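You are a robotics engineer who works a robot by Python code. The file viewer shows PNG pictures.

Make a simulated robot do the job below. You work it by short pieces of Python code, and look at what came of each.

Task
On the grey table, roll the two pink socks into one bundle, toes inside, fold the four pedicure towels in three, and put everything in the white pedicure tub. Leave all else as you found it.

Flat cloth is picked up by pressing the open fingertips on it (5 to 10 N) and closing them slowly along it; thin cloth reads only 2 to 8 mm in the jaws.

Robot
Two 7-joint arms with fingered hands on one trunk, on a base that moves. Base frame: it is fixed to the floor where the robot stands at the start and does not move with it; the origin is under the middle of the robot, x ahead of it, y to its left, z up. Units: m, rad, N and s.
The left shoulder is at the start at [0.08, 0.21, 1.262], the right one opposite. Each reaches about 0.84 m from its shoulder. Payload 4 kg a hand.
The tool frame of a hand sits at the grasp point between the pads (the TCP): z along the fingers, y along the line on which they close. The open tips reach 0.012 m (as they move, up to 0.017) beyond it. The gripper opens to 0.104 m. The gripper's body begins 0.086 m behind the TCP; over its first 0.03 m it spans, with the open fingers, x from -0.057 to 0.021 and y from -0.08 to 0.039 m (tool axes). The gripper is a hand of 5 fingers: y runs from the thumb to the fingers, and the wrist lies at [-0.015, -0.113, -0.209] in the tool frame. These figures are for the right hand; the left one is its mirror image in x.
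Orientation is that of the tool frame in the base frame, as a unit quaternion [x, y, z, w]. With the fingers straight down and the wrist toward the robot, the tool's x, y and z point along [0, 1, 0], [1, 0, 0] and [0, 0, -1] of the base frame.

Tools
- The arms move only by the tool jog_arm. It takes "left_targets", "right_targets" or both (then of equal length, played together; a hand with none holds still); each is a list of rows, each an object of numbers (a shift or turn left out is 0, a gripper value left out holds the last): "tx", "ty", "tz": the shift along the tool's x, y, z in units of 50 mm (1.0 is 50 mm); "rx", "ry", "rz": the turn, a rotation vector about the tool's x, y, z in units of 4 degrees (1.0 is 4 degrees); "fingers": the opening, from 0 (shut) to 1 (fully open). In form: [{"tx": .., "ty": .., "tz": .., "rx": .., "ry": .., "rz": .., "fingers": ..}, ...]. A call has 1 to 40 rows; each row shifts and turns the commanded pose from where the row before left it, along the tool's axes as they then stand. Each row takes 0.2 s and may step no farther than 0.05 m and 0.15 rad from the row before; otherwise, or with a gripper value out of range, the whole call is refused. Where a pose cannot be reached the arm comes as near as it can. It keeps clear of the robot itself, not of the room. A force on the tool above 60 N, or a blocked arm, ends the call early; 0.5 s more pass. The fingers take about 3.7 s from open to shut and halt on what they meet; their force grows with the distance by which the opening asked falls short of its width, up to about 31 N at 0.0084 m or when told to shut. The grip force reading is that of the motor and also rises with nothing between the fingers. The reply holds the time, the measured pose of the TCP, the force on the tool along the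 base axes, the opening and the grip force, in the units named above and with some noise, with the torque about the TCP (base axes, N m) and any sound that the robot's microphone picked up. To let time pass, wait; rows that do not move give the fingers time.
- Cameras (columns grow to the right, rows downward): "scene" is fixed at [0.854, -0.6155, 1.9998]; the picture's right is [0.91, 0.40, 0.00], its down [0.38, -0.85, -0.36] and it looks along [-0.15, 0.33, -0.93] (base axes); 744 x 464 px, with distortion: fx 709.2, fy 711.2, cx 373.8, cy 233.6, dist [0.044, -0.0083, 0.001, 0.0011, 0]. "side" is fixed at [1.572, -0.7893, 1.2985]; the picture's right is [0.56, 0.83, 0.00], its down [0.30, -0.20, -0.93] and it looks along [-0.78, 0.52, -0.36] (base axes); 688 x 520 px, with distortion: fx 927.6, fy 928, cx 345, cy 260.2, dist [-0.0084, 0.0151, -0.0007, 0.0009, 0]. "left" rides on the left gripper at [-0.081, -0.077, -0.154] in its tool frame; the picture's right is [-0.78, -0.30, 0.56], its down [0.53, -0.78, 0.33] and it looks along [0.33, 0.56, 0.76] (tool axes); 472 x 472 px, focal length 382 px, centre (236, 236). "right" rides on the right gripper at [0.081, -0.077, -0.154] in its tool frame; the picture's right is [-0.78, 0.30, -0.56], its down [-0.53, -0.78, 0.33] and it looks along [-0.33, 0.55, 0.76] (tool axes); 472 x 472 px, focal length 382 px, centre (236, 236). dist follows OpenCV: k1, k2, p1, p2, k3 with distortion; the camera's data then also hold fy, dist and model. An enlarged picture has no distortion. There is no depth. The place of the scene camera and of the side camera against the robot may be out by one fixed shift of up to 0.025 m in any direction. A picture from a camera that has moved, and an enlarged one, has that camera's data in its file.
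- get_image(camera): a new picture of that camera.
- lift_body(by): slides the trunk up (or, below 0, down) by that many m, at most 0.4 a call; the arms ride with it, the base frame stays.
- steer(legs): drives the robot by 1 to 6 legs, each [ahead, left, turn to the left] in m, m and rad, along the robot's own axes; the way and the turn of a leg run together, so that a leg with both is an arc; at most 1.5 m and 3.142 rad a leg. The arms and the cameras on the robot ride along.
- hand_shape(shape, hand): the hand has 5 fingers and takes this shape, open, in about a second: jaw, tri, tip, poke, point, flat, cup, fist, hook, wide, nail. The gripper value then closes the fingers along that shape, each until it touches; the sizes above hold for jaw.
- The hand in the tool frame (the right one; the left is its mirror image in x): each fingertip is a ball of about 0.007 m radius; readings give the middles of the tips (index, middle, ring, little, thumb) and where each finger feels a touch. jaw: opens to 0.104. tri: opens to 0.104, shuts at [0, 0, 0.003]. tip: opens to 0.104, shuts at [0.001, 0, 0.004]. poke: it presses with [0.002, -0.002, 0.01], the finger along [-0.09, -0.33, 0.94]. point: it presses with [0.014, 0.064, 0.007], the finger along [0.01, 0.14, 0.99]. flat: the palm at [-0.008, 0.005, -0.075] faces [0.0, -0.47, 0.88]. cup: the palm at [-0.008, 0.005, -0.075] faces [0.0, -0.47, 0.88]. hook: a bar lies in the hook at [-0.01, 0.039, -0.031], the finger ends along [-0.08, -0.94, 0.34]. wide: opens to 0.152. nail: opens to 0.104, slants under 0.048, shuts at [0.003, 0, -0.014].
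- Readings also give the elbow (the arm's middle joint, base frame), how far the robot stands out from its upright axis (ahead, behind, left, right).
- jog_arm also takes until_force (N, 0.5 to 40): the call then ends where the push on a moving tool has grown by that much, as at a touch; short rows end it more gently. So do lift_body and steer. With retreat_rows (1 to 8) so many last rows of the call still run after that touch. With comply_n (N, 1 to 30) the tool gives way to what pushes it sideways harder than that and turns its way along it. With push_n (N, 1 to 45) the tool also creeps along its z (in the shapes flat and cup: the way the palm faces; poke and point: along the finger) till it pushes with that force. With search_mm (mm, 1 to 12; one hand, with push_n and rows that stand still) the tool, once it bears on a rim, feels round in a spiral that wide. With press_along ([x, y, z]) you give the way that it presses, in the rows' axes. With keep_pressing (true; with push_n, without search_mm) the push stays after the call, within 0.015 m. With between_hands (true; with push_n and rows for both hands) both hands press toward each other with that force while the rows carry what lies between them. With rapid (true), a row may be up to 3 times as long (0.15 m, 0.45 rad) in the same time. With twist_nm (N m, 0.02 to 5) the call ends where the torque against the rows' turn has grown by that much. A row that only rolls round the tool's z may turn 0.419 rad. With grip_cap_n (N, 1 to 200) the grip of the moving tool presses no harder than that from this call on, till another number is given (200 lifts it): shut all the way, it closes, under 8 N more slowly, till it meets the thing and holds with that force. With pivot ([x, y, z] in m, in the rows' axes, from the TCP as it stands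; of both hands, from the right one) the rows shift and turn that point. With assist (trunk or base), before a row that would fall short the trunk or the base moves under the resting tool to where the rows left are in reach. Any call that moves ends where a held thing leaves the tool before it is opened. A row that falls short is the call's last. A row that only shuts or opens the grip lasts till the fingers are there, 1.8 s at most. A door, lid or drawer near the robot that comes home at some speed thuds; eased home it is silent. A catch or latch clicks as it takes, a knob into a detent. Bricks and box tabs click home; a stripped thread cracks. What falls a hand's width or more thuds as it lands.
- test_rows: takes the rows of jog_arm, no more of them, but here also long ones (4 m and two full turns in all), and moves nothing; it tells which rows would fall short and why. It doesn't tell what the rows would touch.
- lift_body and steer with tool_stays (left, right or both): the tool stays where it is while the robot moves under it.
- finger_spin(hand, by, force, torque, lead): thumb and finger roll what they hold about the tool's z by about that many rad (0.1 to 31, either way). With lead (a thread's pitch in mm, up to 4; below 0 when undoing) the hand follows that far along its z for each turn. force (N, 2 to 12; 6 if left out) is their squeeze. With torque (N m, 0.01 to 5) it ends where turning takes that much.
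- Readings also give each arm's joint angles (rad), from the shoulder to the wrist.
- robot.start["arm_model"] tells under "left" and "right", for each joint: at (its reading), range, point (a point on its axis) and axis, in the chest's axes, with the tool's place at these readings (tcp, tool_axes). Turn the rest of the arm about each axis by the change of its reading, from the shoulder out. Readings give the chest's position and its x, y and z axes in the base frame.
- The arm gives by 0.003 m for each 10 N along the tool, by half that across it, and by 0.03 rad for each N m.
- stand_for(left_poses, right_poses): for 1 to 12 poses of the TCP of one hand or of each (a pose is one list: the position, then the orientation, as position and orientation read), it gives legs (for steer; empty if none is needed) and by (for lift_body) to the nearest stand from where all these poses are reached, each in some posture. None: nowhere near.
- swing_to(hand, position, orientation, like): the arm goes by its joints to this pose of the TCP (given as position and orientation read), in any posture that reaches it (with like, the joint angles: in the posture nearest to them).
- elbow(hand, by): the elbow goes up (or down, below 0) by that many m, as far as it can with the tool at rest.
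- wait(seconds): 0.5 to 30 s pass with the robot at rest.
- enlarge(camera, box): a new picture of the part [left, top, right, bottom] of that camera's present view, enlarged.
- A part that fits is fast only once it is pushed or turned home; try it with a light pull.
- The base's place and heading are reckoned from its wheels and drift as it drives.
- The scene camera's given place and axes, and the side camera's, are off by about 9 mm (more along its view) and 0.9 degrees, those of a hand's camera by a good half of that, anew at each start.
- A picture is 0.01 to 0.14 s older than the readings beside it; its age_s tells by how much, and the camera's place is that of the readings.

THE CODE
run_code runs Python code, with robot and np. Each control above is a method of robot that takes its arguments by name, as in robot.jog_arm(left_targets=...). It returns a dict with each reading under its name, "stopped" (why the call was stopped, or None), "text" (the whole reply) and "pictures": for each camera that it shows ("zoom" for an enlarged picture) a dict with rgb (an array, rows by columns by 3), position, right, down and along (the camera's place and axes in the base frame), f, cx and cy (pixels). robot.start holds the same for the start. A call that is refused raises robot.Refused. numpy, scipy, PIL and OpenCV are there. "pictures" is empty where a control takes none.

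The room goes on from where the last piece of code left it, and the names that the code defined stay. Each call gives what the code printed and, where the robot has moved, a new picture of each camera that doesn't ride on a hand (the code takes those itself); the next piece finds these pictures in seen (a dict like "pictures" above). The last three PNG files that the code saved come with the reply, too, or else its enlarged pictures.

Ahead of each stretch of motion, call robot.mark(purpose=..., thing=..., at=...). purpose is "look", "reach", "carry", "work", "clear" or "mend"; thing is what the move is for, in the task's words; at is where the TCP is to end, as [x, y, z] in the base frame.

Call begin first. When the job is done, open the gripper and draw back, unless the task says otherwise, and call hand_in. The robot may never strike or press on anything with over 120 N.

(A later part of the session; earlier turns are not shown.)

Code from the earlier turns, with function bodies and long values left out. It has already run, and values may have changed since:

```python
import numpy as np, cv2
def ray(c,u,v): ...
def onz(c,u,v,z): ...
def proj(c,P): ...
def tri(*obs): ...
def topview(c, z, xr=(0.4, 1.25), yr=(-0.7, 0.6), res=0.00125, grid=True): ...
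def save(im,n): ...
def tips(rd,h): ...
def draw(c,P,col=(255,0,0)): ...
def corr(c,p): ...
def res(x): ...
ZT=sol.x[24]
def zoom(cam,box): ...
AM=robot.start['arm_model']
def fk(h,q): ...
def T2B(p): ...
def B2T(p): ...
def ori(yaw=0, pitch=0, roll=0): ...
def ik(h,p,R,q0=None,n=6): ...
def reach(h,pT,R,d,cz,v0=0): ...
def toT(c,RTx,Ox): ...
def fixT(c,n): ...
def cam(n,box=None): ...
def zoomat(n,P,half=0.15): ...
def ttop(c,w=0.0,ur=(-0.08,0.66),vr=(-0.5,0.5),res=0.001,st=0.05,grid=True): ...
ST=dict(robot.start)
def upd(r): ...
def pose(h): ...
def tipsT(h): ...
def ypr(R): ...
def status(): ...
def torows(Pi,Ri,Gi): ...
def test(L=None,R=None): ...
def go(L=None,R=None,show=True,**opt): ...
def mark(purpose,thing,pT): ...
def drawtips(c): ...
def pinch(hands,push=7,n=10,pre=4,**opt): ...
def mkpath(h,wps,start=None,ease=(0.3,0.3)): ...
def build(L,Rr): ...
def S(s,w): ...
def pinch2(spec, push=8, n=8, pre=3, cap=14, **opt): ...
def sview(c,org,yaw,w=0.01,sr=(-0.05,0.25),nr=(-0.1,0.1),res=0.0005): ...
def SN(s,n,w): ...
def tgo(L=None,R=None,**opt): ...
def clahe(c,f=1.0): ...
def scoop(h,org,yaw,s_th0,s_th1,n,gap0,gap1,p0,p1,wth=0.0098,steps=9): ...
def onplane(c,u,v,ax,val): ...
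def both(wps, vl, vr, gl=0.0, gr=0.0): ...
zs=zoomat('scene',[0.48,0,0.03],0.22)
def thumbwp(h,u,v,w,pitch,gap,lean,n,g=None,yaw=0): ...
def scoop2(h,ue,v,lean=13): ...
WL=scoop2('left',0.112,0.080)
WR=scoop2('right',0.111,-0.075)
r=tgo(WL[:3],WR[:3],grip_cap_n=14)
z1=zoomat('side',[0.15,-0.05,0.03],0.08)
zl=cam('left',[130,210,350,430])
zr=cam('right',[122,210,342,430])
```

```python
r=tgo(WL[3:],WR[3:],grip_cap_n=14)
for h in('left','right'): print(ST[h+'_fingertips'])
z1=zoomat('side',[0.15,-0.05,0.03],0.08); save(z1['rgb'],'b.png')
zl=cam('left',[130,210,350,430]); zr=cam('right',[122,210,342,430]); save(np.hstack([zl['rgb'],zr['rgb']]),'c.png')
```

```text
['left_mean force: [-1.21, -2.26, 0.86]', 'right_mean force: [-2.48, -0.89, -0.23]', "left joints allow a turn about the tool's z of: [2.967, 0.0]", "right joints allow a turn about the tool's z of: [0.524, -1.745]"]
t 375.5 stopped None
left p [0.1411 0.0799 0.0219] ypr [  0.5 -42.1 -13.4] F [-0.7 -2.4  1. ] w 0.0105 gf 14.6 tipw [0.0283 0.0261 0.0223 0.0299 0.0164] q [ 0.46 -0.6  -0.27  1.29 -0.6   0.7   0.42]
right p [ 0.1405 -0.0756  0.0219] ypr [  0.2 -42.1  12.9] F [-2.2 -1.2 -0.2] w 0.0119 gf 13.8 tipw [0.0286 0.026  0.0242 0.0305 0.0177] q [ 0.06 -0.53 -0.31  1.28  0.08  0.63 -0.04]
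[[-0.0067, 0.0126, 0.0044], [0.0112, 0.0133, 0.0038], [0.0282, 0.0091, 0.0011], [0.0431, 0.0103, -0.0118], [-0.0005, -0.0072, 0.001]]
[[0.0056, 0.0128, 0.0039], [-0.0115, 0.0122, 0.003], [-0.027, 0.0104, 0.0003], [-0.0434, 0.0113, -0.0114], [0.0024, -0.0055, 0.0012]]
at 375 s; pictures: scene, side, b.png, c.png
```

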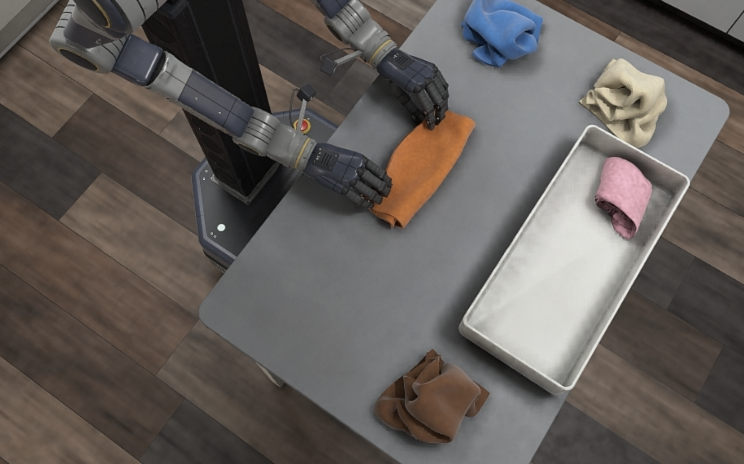

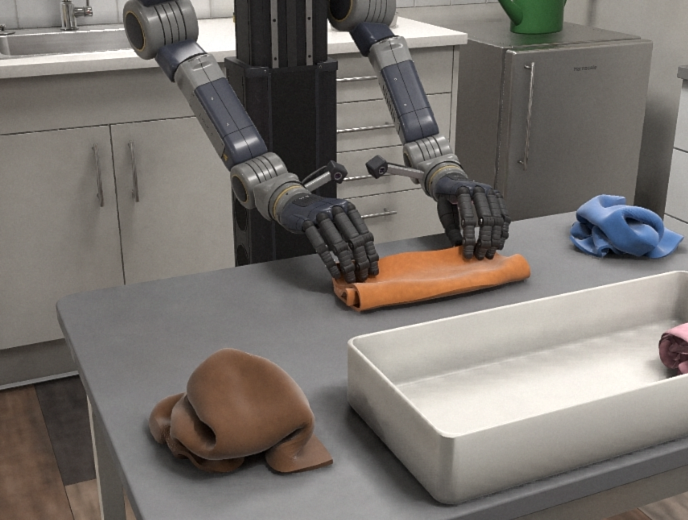

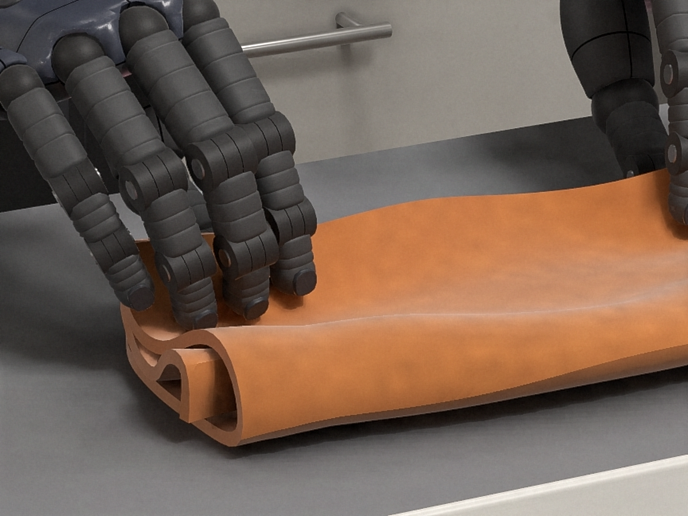

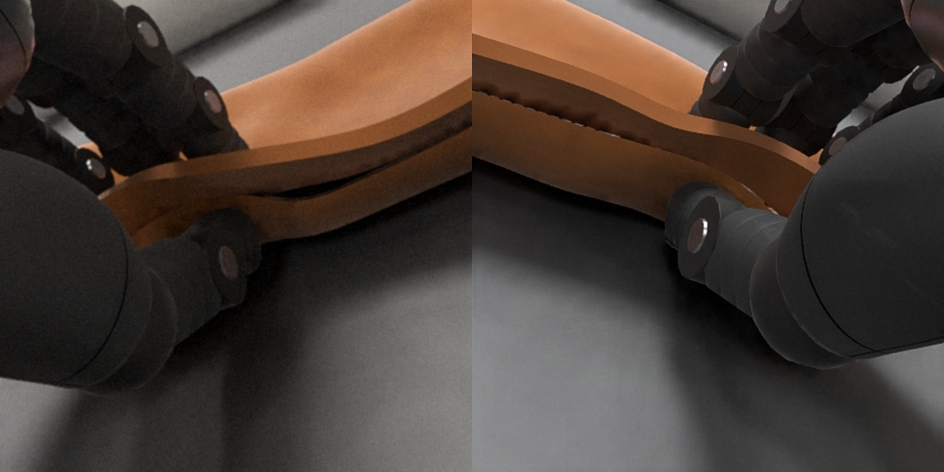

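```python
def both2(wps,vl,vr,gl=0.,gr=0.):
    # wps: (u,dv,w,pitch,lean,nrows)
    L=[([u,vl+dv,w],ori(0,p,-ro),gl,n) for u,dv,w,p,ro,n in wps]
    Rr=[([u,vr+dv,w],ori(0,p,ro),gr,n) for u,dv,w,p,ro,n in wps]
    return L,Rr
mark('carry','orange pedicure towel',[0.475,0.02,0.03])
r=tgo(*both2([(0.152,0,0.06,-44,13,3),(0.24,-0.015,0.15,-45,13,5),(0.40,-0.048,0.17,-42,13,6),(0.495,-0.06,0.125,-35,13,5)],0.080,-0.0755))
z1=zoomat('side',[0.48,-0.05,0.08],0.13); save(z1['rgb'],'b.png')
zs=zoomat('scene',[0.48,-0.04,0.05],0.16); save(zs['rgb'],'a.png')
```

```text
["left joints allow a turn about the tool's z of: [1.745, -1.92]", "right joints allow a turn about the tool's z of: [0.0, 0.0]"]
t 382.5 stopped None
left p [0.4946 0.0205 0.1242] ypr [ -0.3 -34.9 -12.9] F [-0.2 -1.3  0.8] w 0.0058 gf 13.9 tipw [0.1288 0.1254 0.1219 0.1299 0.119 ] q [-0.    0.54 -0.56  0.86  2.14  0.23 -1.61]
right p [ 0.4944 -0.1363  0.1238] ypr [ -0.  -35.   13.2] F [-2.6 -0.6 -1.5] w 0.0085 gf 13.6 tipw [0.1291 0.126  0.1226 0.1297 0.1201] q [-0.03  0.44 -0.03  0.94  0.92 -0.16 -0.74]
at 383 s; pictures: scene, side, b.png, a.png
```

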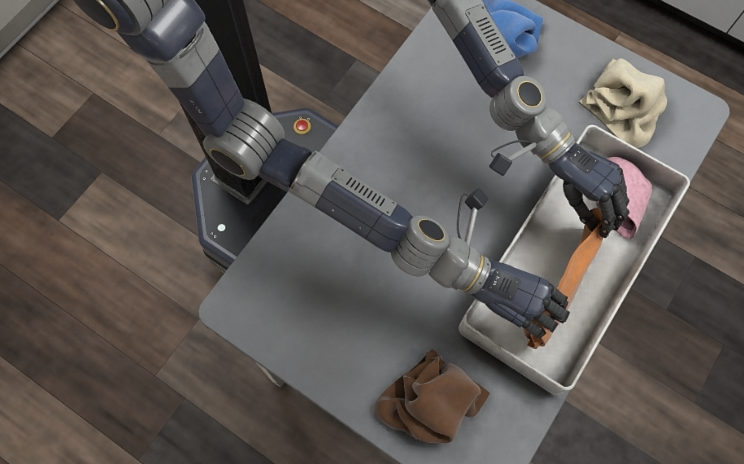

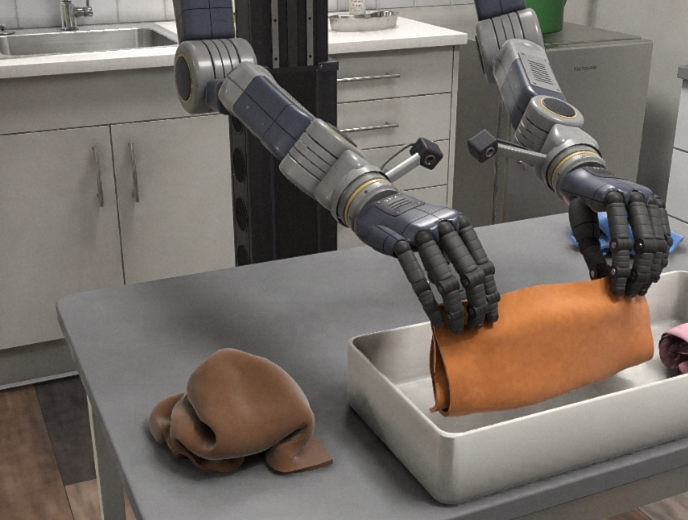

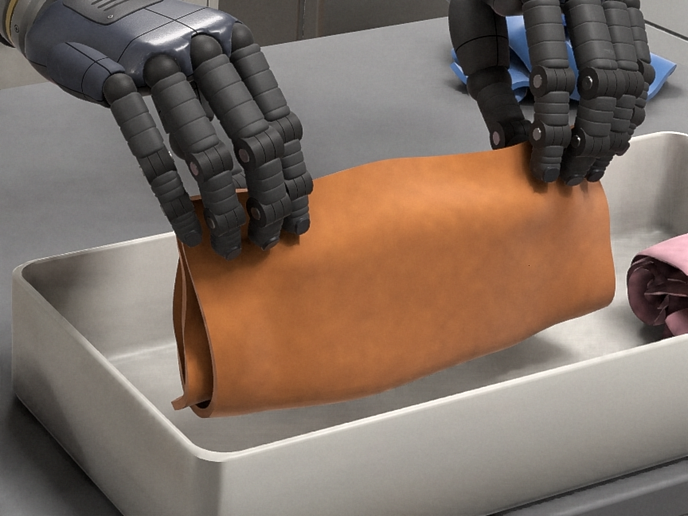

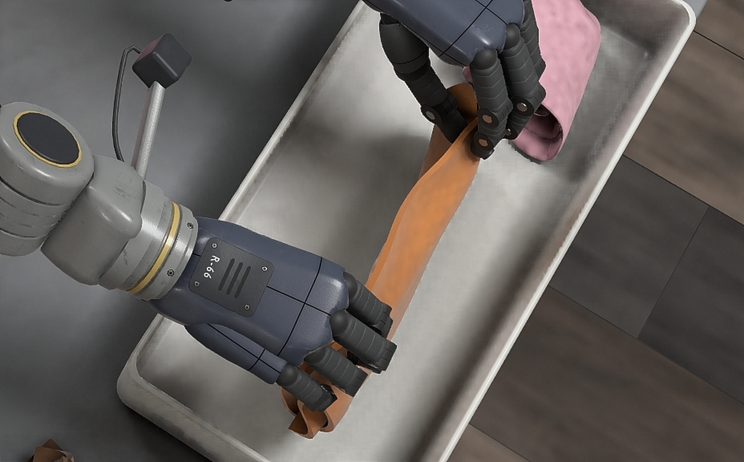

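```python
r=upd(robot.lift_body(by=-0.05,tool_stays='both'))
r=tgo(*both2([(0.548,-0.06,0.102,-38,13,4),(0.545,-0.06,0.085,-36,13,2),(0.515,-0.06,0.066,-28,13,4),(0.484,-0.06,0.032,-18,13,5)],0.080,-0.0755))
z1=zoomat('side',[0.48,-0.05,0.05],0.13); save(z1['rgb'],'b.png')
zs=zoomat('scene',[0.48,-0.04,0.05],0.2); save(ttop(zs,0.02,(0.36,0.62),(-0.26,0.2),0.0007,0.02),'a.png')
zl=cam('left'); zr=cam('right'); save(np.hstack([zl['rgb'],zr['rgb']]),'c.png')
```

```text
TEST: left hand would fall short: row 15 (row 15: joint 5 at its end (1 is at the shoulder); short by 0.005 m and 0.052 rad; another posture of the arm reaches the last pose; with assist the robot looks for a place from which the rows are in reach)
left fingertips at the last pose, as now bent (base frame): [[1.031, -0.107, 0.85], [1.034, -0.092, 0.847], [1.031, -0.075, 0.845], [1.032, -0.057, 0.853], [1.014, -0.1, 0.845]]
right fingertips at the last pose, as now bent (base frame): [[1.009, -0.248, 0.85], [1.005, -0.264, 0.847], [0.999, -0.281, 0.845], [0.995, -0.298, 0.853], [0.99, -0.25, 0.846]]
at 384 s; pictures: scene, side, b.png, a.png, c.png
```

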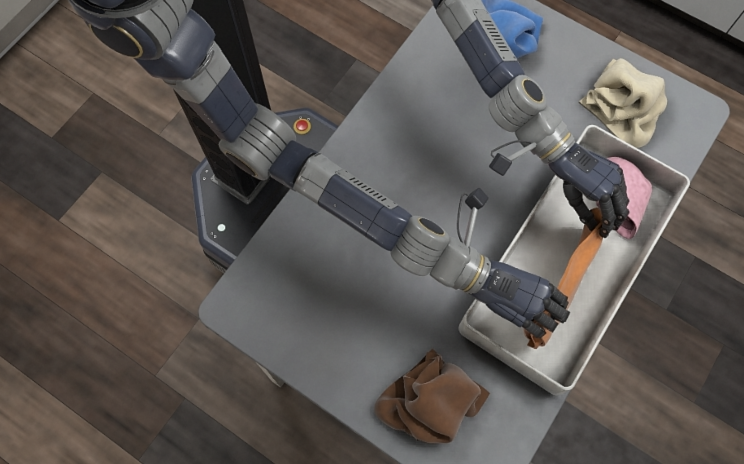

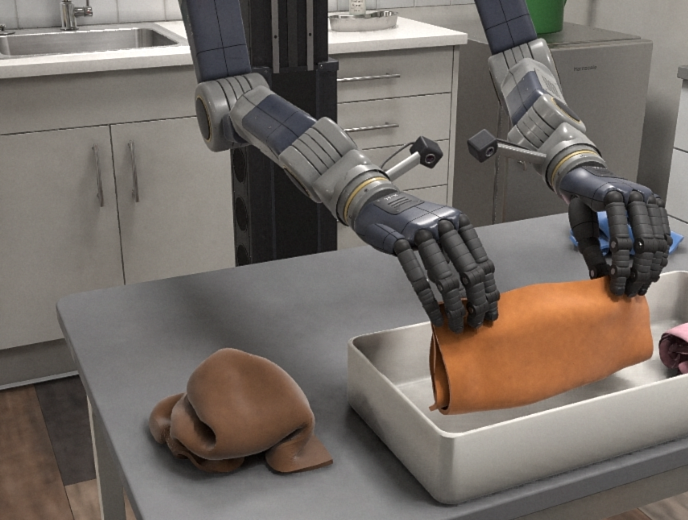

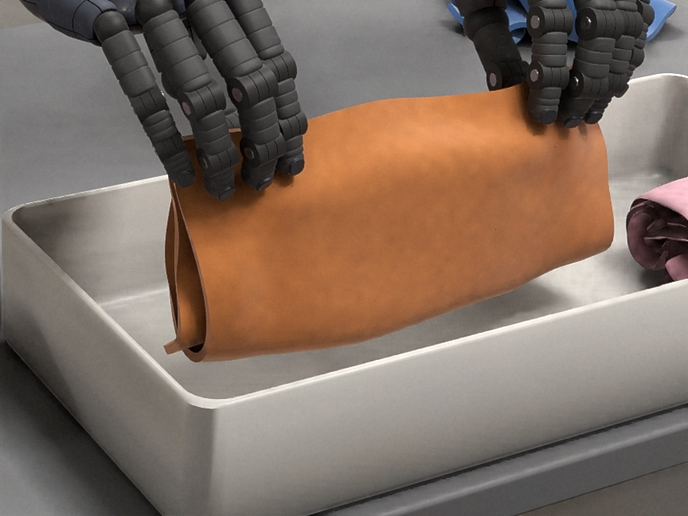

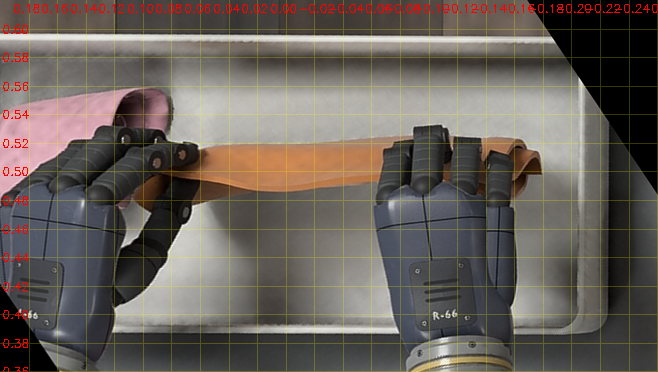

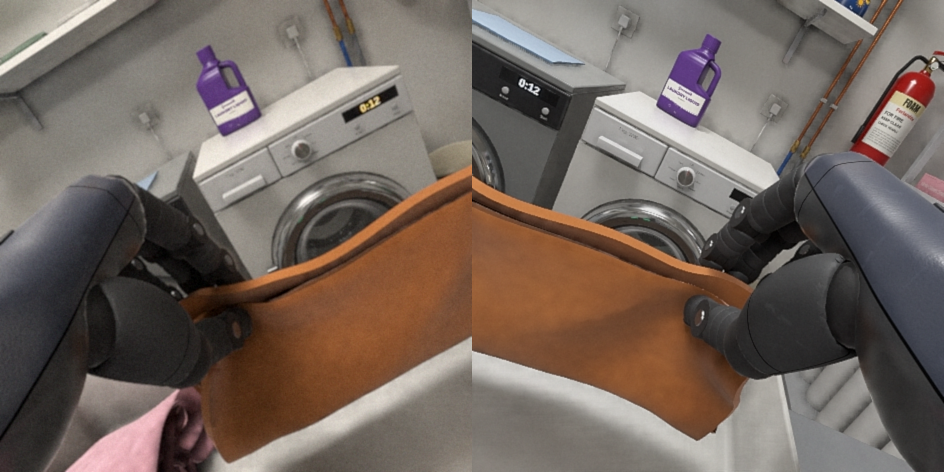

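```python
status()
zs=zoomat('scene',[0.45,0.03,0.15],0.10); p,R=pose('left')
im=zs['rgb'].copy()
for y in np.arange(-0.10,0.061,0.02):
    for z in np.arange(-0.14,0.021,0.02):
        u,v=proj(zs,p+R.apply([0,y,z]))[0]; cv2.circle(im,(int(u),int(v)),2,(255,0,0) if abs(y)<1e-6 or abs(z)<1e-6 else (0,255,0),-1)
save(im,'a.png')
def tst(L,R):
    kw,_=build(L,R); print(robot.test_rows(**kw)['text'].split('\n')[0][:260])
for pe,le in[(-22,13),(-25,13),(-18,20),(-18,6)]:
    L,Rr=both2([(0.548,-0.06,0.102,-38,13,4),(0.545,-0.06,0.085,-36,13,2),(0.515,-0.06,0.066,-30,(13+le)/2,4),(0.488,-0.06,0.032,pe,le,5)],0.080,-0.0755); tst(L,Rr)
```

```text
t 384.0 stopped None
left p [0.4945 0.0202 0.1247] ypr [ -0.3 -34.9 -12.9] F [ 0.2 -1.9  0.8] w 0.0058 gf 13.6 tipw [0.1293 0.1259 0.1224 0.1304 0.1195] q [ 0.14  0.57 -0.76  1.05  2.58  0.37 -1.95]
right p [ 0.4944 -0.1366  0.1253] ypr [ -0.1 -35.1  13.2] F [-2.6  0.4 -1.4] w 0.0085 gf 14.2 tipw [0.1306 0.1275 0.1242 0.1312 0.1216] q [-0.21  0.44  0.25  1.12  0.53 -0.34 -0.47]
every row is in reach
every row is in reach
every row is in reach
every row is in reach
at 384 s; pictures: scene, side, a.png
```

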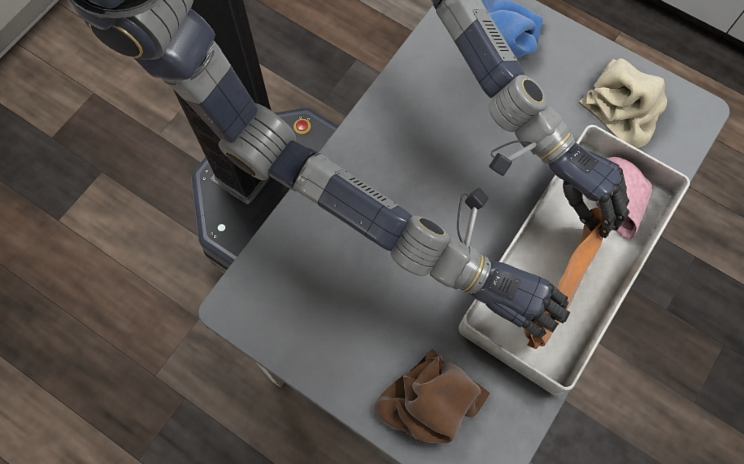

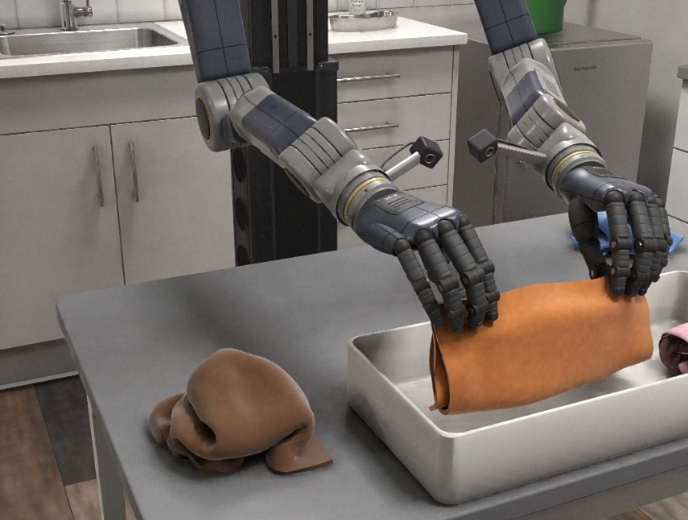

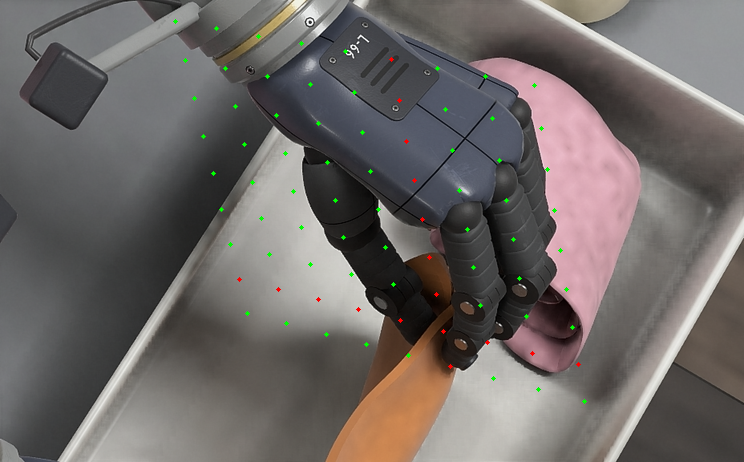

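```python
r=tgo(*both2([(0.548,-0.06,0.102,-38,13,4),(0.546,-0.06,0.085,-36,13,2),(0.517,-0.06,0.066,-30,13,4),(0.488,-0.06,0.032,-22,13,5)],0.080,-0.0755))
if r:
  z1=zoomat('side',[0.48,-0.05,0.05],0.13); save(z1['rgb'],'b.png')
  zs=zoomat('scene',[0.48,-0.04,0.05],0.2); save(ttop(zs,0.02,(0.36,0.62),(-0.26,0.2),0.0007,0.02),'a.png')
```

```text
["left joints allow a turn about the tool's z of: [0.0, -1.222]", "right joints allow a turn about the tool's z of: [1.571, -1.047]"]
t 387.7 stopped None
left p [0.4877 0.0202 0.0327] ypr [  0.2 -22.1 -13.1] F [-0.7 -1.9  3.3] w 0.0048 gf 14.2 tipw [0.0345 0.0302 0.0287 0.0372 0.0286] q [ 0.03  0.64 -0.72  0.75  2.83  0.33 -2.06]
right p [ 0.4877 -0.1349  0.0316] ypr [ -0.2 -22.   13.2] F [-2.   0.1  0.3] w 0.0082 gf 13.6 tipw [0.0335 0.0311 0.0283 0.0362 0.0277] q [-0.17  0.52  0.23  0.84  0.44 -0.36 -0.39]
at 388 s; pictures: scene, side, b.png, a.png
```

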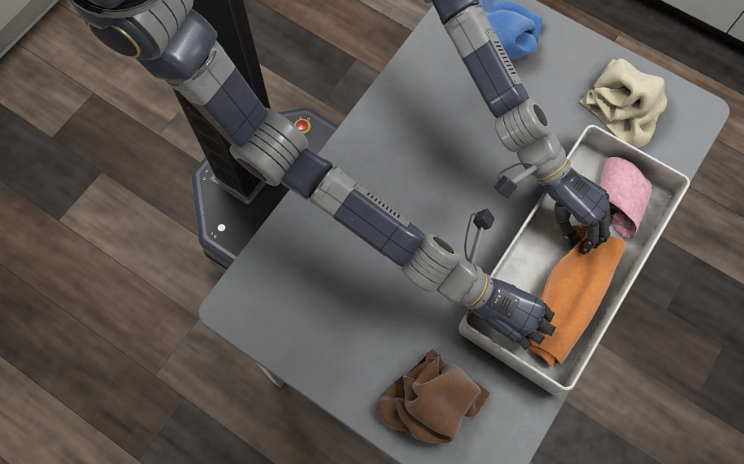

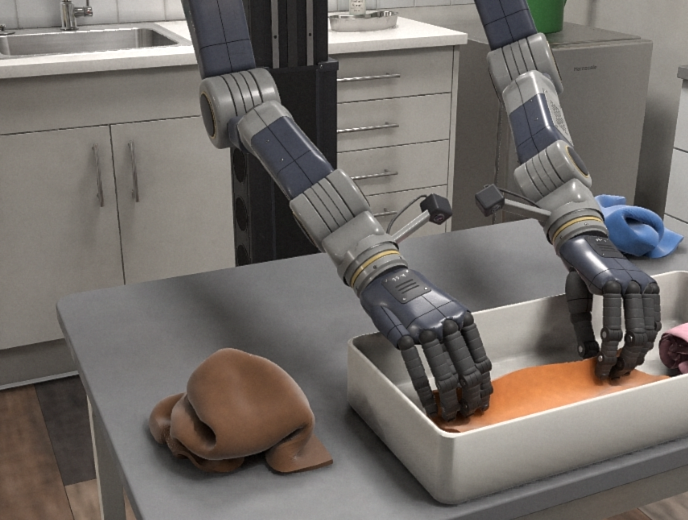

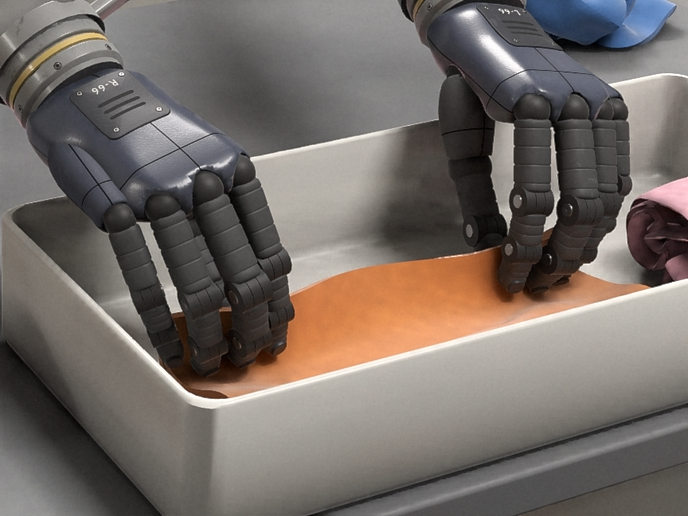

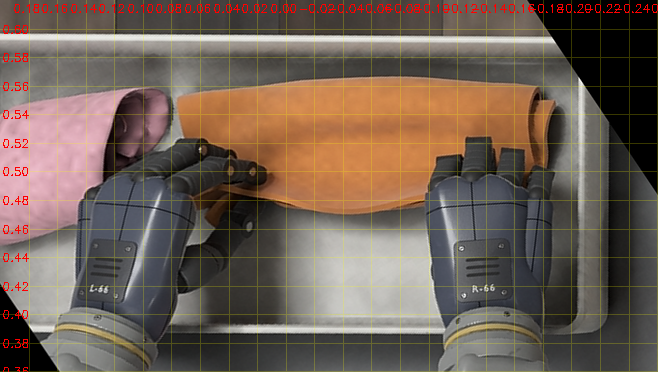

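```python
mark('clear','orange pedicure towel',[0.43,0.03,0.15])
L1,R1=both2([(0.486,-0.06,0.038,-22,13,5)],0.080,-0.0755,0.42,0.42)
L2,R2=both2([(0.476,-0.06,0.06,-25,13,3),(0.46,-0.06,0.13,-32,13,3)],0.080,-0.0755,0.5,0.5)
r=tgo(L1+L2,R1+R2)
if r:
  z1=zoomat('side',[0.14,0.345,0.03],0.10); save(z1['rgb'],'b.png')
  zs=zoomat('scene',[0.14,0.345,0.03],0.10); save(zs['rgb'],'a.png')
  zc=zoomat('scene',[0.42,0.335,0.03],0.10); save(zc['rgb'],'c.png')
```

```text
["left joints allow a turn about the tool's z of: [0.175, -5.585]", "right joints allow a turn about the tool's z of: [3.142, -2.967]"]
t 390.7 stopped None
left p [0.4604 0.0201 0.129 ] ypr [ -0.  -31.7 -12.6] F [ 0.1 -2.9  0.5] w 0.0517 gf 0.1 tipw [0.1445 0.1409 0.1402 0.1493 0.1083] q [ 0.16  0.47 -0.73  1.22  2.74  0.49 -2.18]
right p [ 0.4605 -0.1354  0.1297] ypr [ -0.2 -31.7  13.1] F [-1.9 -1.  -0.4] w 0.051 gf 0.0 tipw [0.1456 0.1417 0.142  0.1501 0.1092] q [-0.25  0.35  0.26  1.3   0.34 -0.45 -0.25]
at 391 s; pictures: scene, side, b.png, a.png, c.png
```

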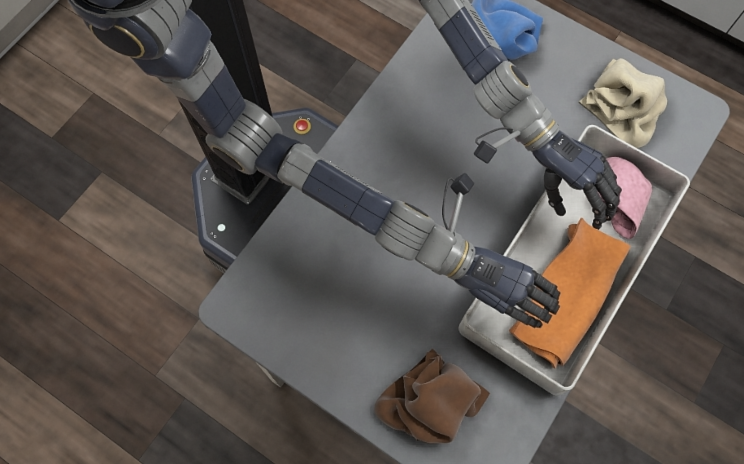

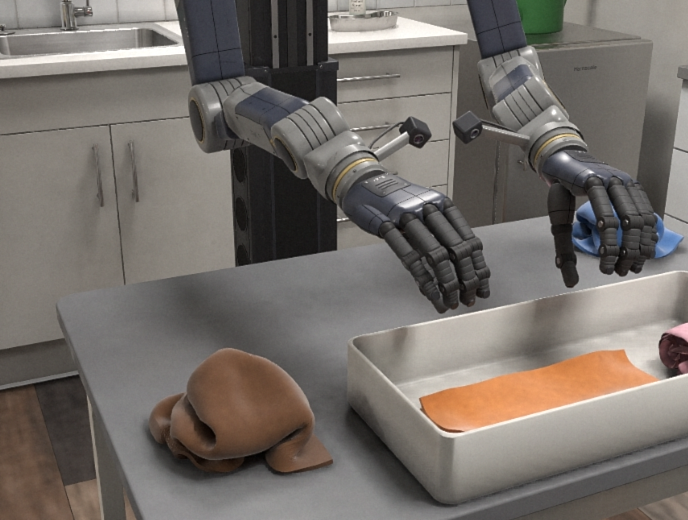

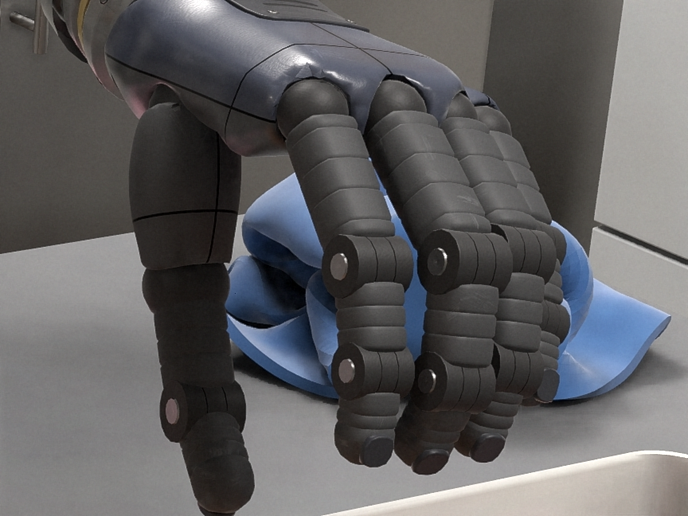

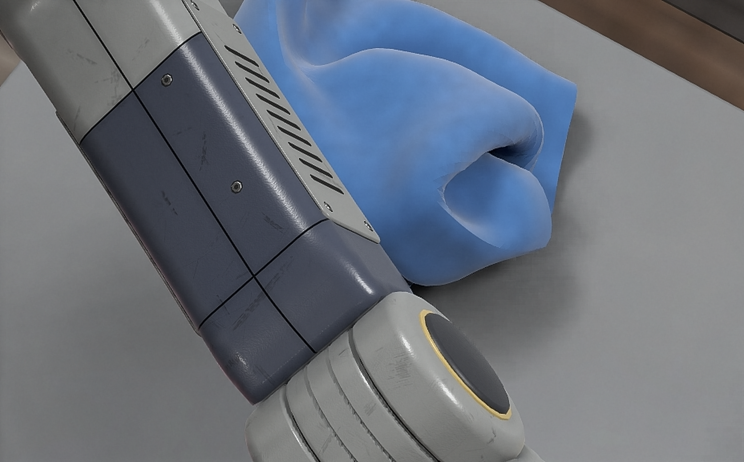

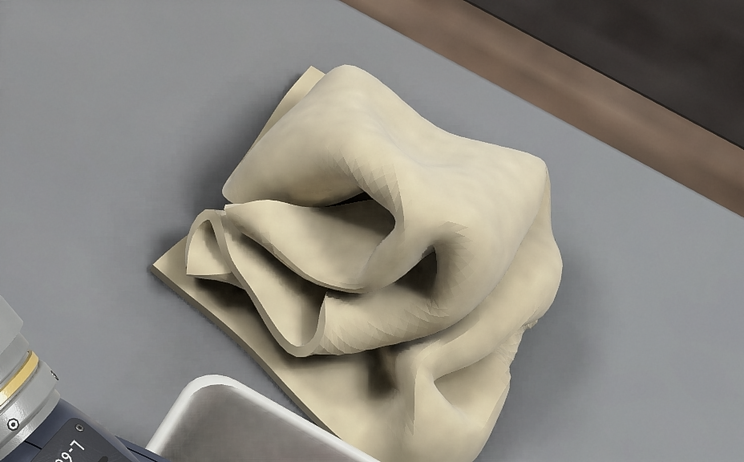

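```python
z1=zoomat('side',[0.42,-0.345,0.03],0.09); save(z1['rgb'],'b.png')
zs=zoomat('scene',[0.42,-0.345,0.03],0.10); save(clahe(zs,1) if False else zs['rgb'],'a.png')
save((np.clip((ttop(zs,0.01,(0.32,0.54),(-0.46,-0.2),0.0004,0.02)/255.)**0.7,0,1)*255).astype(np.uint8),'c.png')
```

```text
at 391 s; pictures: b.png, a.png, c.png
```

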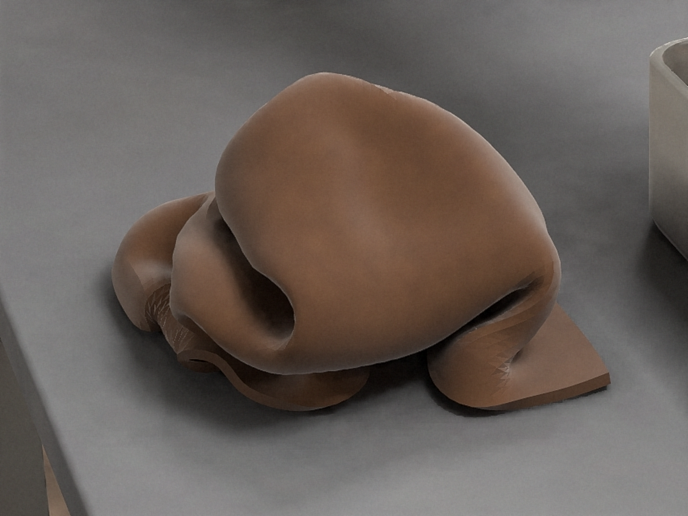

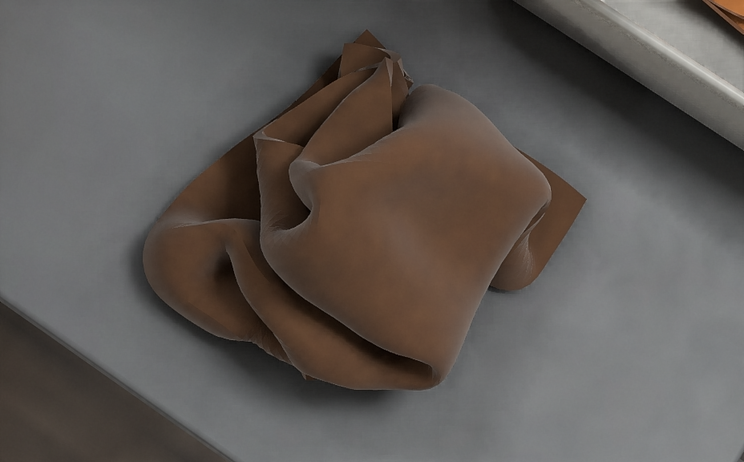

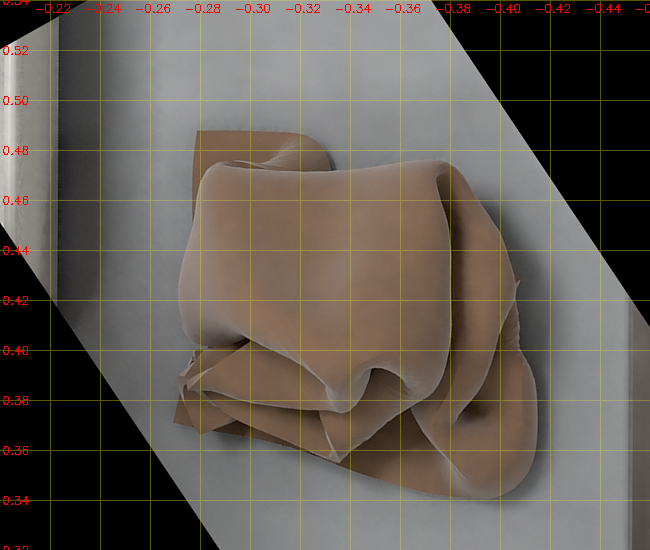

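```python
def gam(im,g=0.6): return (np.clip((im/255.)**g,0,1)*255).astype(np.uint8)
zs2=zoomat('scene',[0.385,-0.30,0.03],0.055); save(gam(zs2['rgb'],0.6),'a.png')
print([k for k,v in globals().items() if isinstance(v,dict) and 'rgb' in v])
save(gam(zr['rgb']) if False else gam(cam('right')['rgb'],0.8),'b.png')
```

```text
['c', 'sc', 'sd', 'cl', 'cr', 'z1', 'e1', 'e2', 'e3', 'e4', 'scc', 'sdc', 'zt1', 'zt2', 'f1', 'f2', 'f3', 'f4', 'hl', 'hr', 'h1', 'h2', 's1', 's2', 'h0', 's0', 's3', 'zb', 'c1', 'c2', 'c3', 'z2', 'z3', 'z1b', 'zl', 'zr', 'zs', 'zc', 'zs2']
at 391 s; pictures: a.png, b.png
```

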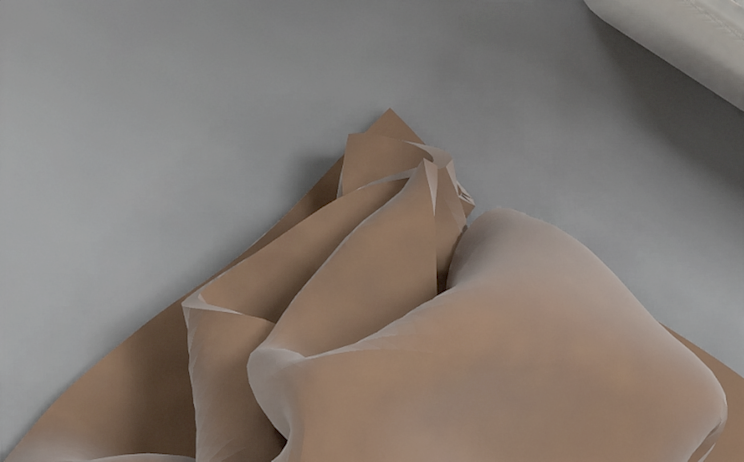

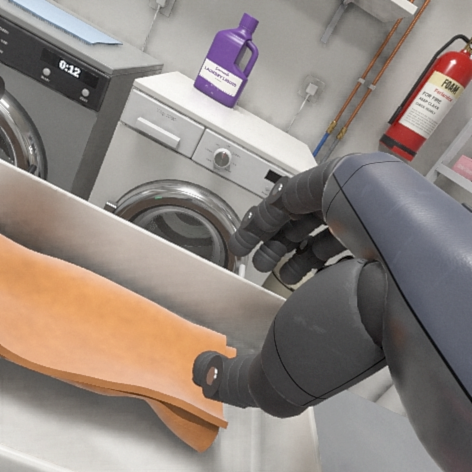

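```python
for nm,a,b_ in[('corner',(609,374),(587,200)),('overhang',(553,262),(550,192)),('crease',(510,365),(527,243)),('faredge',(500,404),(527,288))]:
    p,e=tri((z1,*a),(zs,*b_)); print(nm,p.round(3),e)
print(AM['left']['range'], ZT)
print(ST['chest position'])
```

```text
corner [ 0.489 -0.278  0.006] [0.0005, 0.0005]
overhang [ 0.472 -0.291  0.043] [0.0009, 0.0009]
crease [ 0.476 -0.308  0.011] [0.0005, 0.0005]
faredge [ 0.487 -0.32   0.004] [0.0039, 0.0039]
[[-1.8675, 1.8675], [-1.15192, 2.16421], [-2.56563, 2.56563], [0.03491, 2.56563], [-2.86234, 2.86234], [-2.00713, 2.00713], [-3.00197, 3.00197]] 0.8179340909772974
[0.3423, -0.0164, 1.3108]
at 391 s; pictures: none, as the robot has not moved
```

```python
yaw=25; R=ori(yaw,2,-14); dd=np.array([np.cos(np.radians(yaw)),np.sin(np.radians(yaw)),0])
gap=0.036; th=np.array([0.463,-0.295,0.0145])
P=th-R.apply([0,-(gap/2+0.0072),0.003]); print(P)
mark('reach','brown pedicure towel',P)
r=tgo(None,[([0.485,-0.21,0.135],ori(12,-16,0),0.42,4),(P+0.028*dd+[0,0,0.075],ori(23,-2,-11),gap/0.104,5),(P+0.026*dd+[0,0,0.012],R,gap/0.104,4),(P+0.003*dd+[0,0,0.006],R,gap/0.104,3),(P+[0,0,0.001],R,gap/0.104,2)])
if r:
  z1=zoomat('side',[0.46,-0.31,0.03],0.08); save(z1['rgb'],'b.png')
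  zr=cam('right',[100,200,360,460]); save(gam(zr['rgb'],0.7),'a.png')
```

```text
[ 0.4856 -0.2837  0.0165]
["right joints allow a turn about the tool's z of: [1.396, -0.349]"]
t 394.5 stopped None
left p [0.4602 0.0198 0.1292] ypr [ -0.  -31.7 -12.6] F [ 0.2 -2.5  0.6] w 0.0517 gf 0.1 tipw [0.1447 0.1411 0.1404 0.1495 0.1085] q [ 0.16  0.47 -0.73  1.22  2.74  0.49 -2.18]
right p [ 0.4863 -0.284   0.0178] ypr [ 25.1   1.9 -14. ] F [-0.1  0.6  0. ] w 0.036 gf 0.2 tipw [0.0115 0.0154 0.0242 0.0385 0.0159] q [ 0.12  0.8   0.1   0.57  0.19 -0.75 -0.83]
at 395 s; pictures: scene, side, b.png, a.png
```

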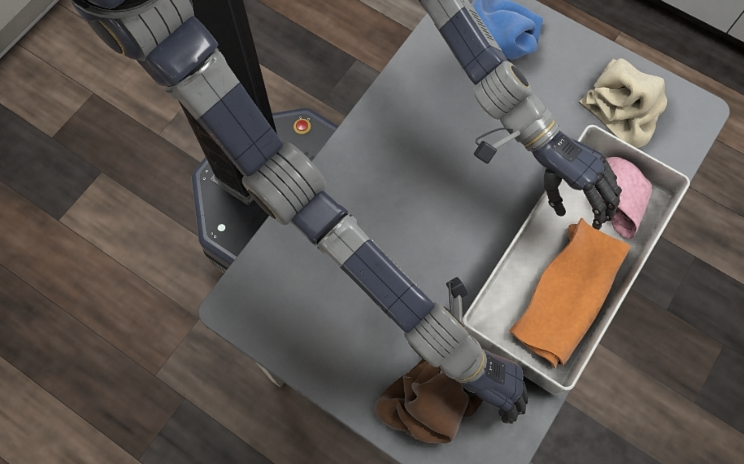

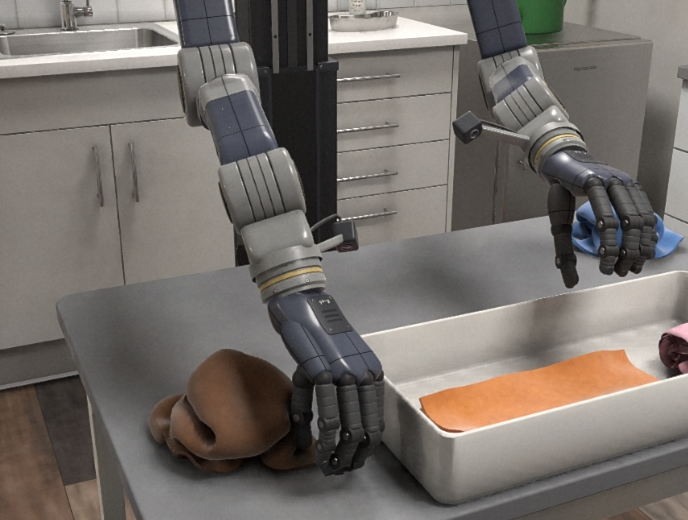

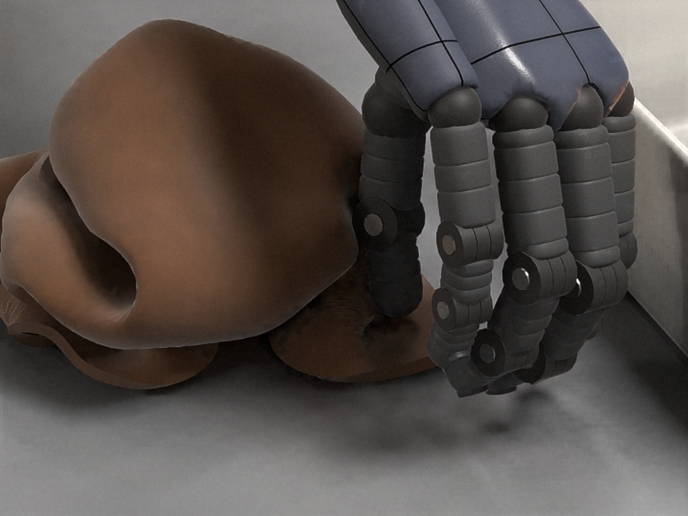

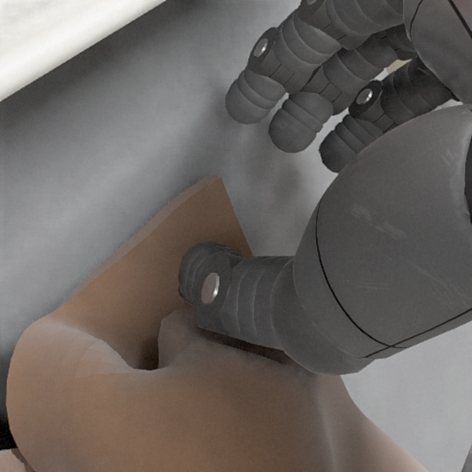

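```python
R=ori(yaw,-1,-6); P=np.array([0.463,-0.295,0.0132])-R.apply([0,-(gap/2+0.0072),0.003])
r=tgo(None,[(P,R,gap/0.104,2)],show=False)
r=pinch2({'right':(-0.011*dd,ori(yaw,-1,-3))},push=7,n=7,pre=1,cap=14)
print(ST['right_fingertips'])
zr=cam('right',[160,250,300,390]); save(gam(zr['rgb'],0.55),'a.png')
```

```text
['left_mean force: [-0.17, -2.51, 0.66]', 'right_mean force: [-2.89, -0.02, 6.34]']
t 398.6 stopped None
left p [0.4596 0.0199 0.1294] ypr [ -0.  -31.7 -12.6] F [ 0.2 -2.7  1. ] w 0.0517 gf 0.1 tipw [0.1449 0.1413 0.1406 0.1497 0.1087] q [ 0.16  0.47 -0.73  1.22  2.74  0.49 -2.18]
right p [ 0.4754 -0.2892  0.015 ] ypr [25.  -1.  -2.8] F [-2.5 -0.3  6.3] w 0.0 gf 13.9 tipw [0.0118 0.0134 0.0165 0.0293 0.013 ] q [ 0.2   0.85  0.18  0.48  0.39 -0.83 -1.  ]
[[0.0052, -0.0002, 0.0029], [-0.0113, -0.0001, 0.0021], [-0.0276, -0.0005, -0.0002], [-0.0417, 0.002, -0.0123], [0.0001, -0.0069, 0.0018]]
at 399 s; pictures: scene, side, a.png
```

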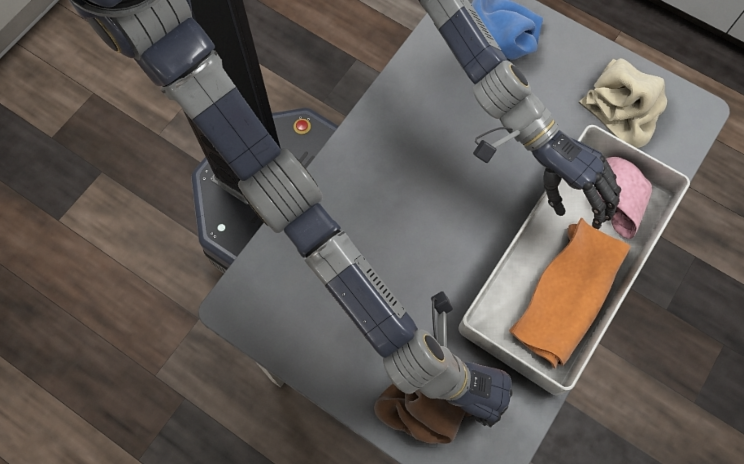

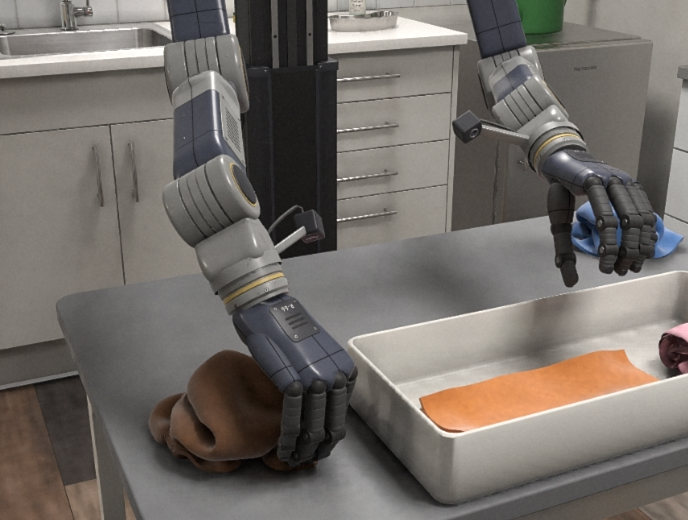

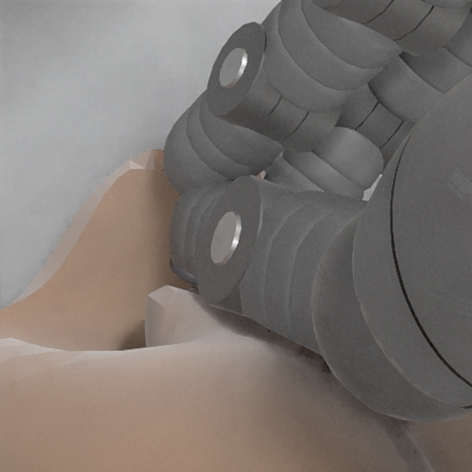

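```python
z1=zoomat('side',[0.475,-0.29,0.015],0.045); save(gam(z1['rgb'],0.55),'b.png')
```

```text
at 399 s; pictures: b.png
```

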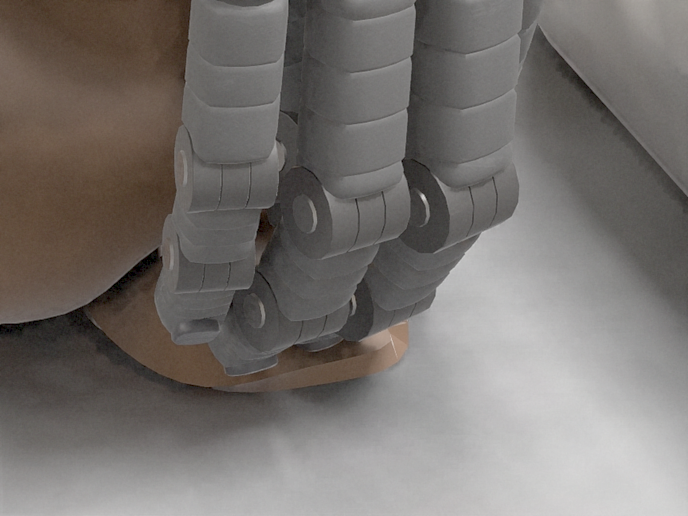

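```python
yaw=20; dd=np.array([np.cos(np.radians(yaw)),np.sin(np.radians(yaw)),0]); R=ori(yaw,2,1); gap=0.042
P=np.array([0.452,-0.298,0.0140])-R.apply([0,-(gap/2+0.0072),0.003]); print(P)
mark('mend','brown pedicure towel',P)
p0=pose('right')[0]
r=tgo(None,[(p0+[0.003,0,0.008],ori(24,0,-2),0.08,2),(P+0.003*dd+[0,0,0.008],R,gap/0.104,6),(P,R,gap/0.104,3)])
z1=zoomat('side',[0.475,-0.29,0.015],0.05); save(gam(z1['rgb'],0.55),'b.png')
zr=cam('right',[130,210,330,410]); save(gam(zr['rgb'],0.55),'a.png')
```

```text
[ 0.4786 -0.2884  0.016 ]
["right joints allow a turn about the tool's z of: [1.396, -0.175]"]
t 401.6 stopped None
left p [0.4598 0.0199 0.1293] ypr [ -0.  -31.7 -12.6] F [ 0.3 -2.5  1.4] w 0.0517 gf 0.1 tipw [0.1448 0.1412 0.1405 0.1496 0.1086] q [ 0.16  0.47 -0.73  1.22  2.74  0.49 -2.18]
right p [ 0.4793 -0.2882  0.0146] ypr [20.2  1.8  1.2] F [-1.8 -1.2  5.1] w 0.0418 gf 0.1 tipw [0.0099 0.01   0.0131 0.0243 0.0119] q [ 0.2   0.93  0.18  0.35  0.35 -0.82 -0.88]
at 402 s; pictures: scene, side, b.png, a.png
```

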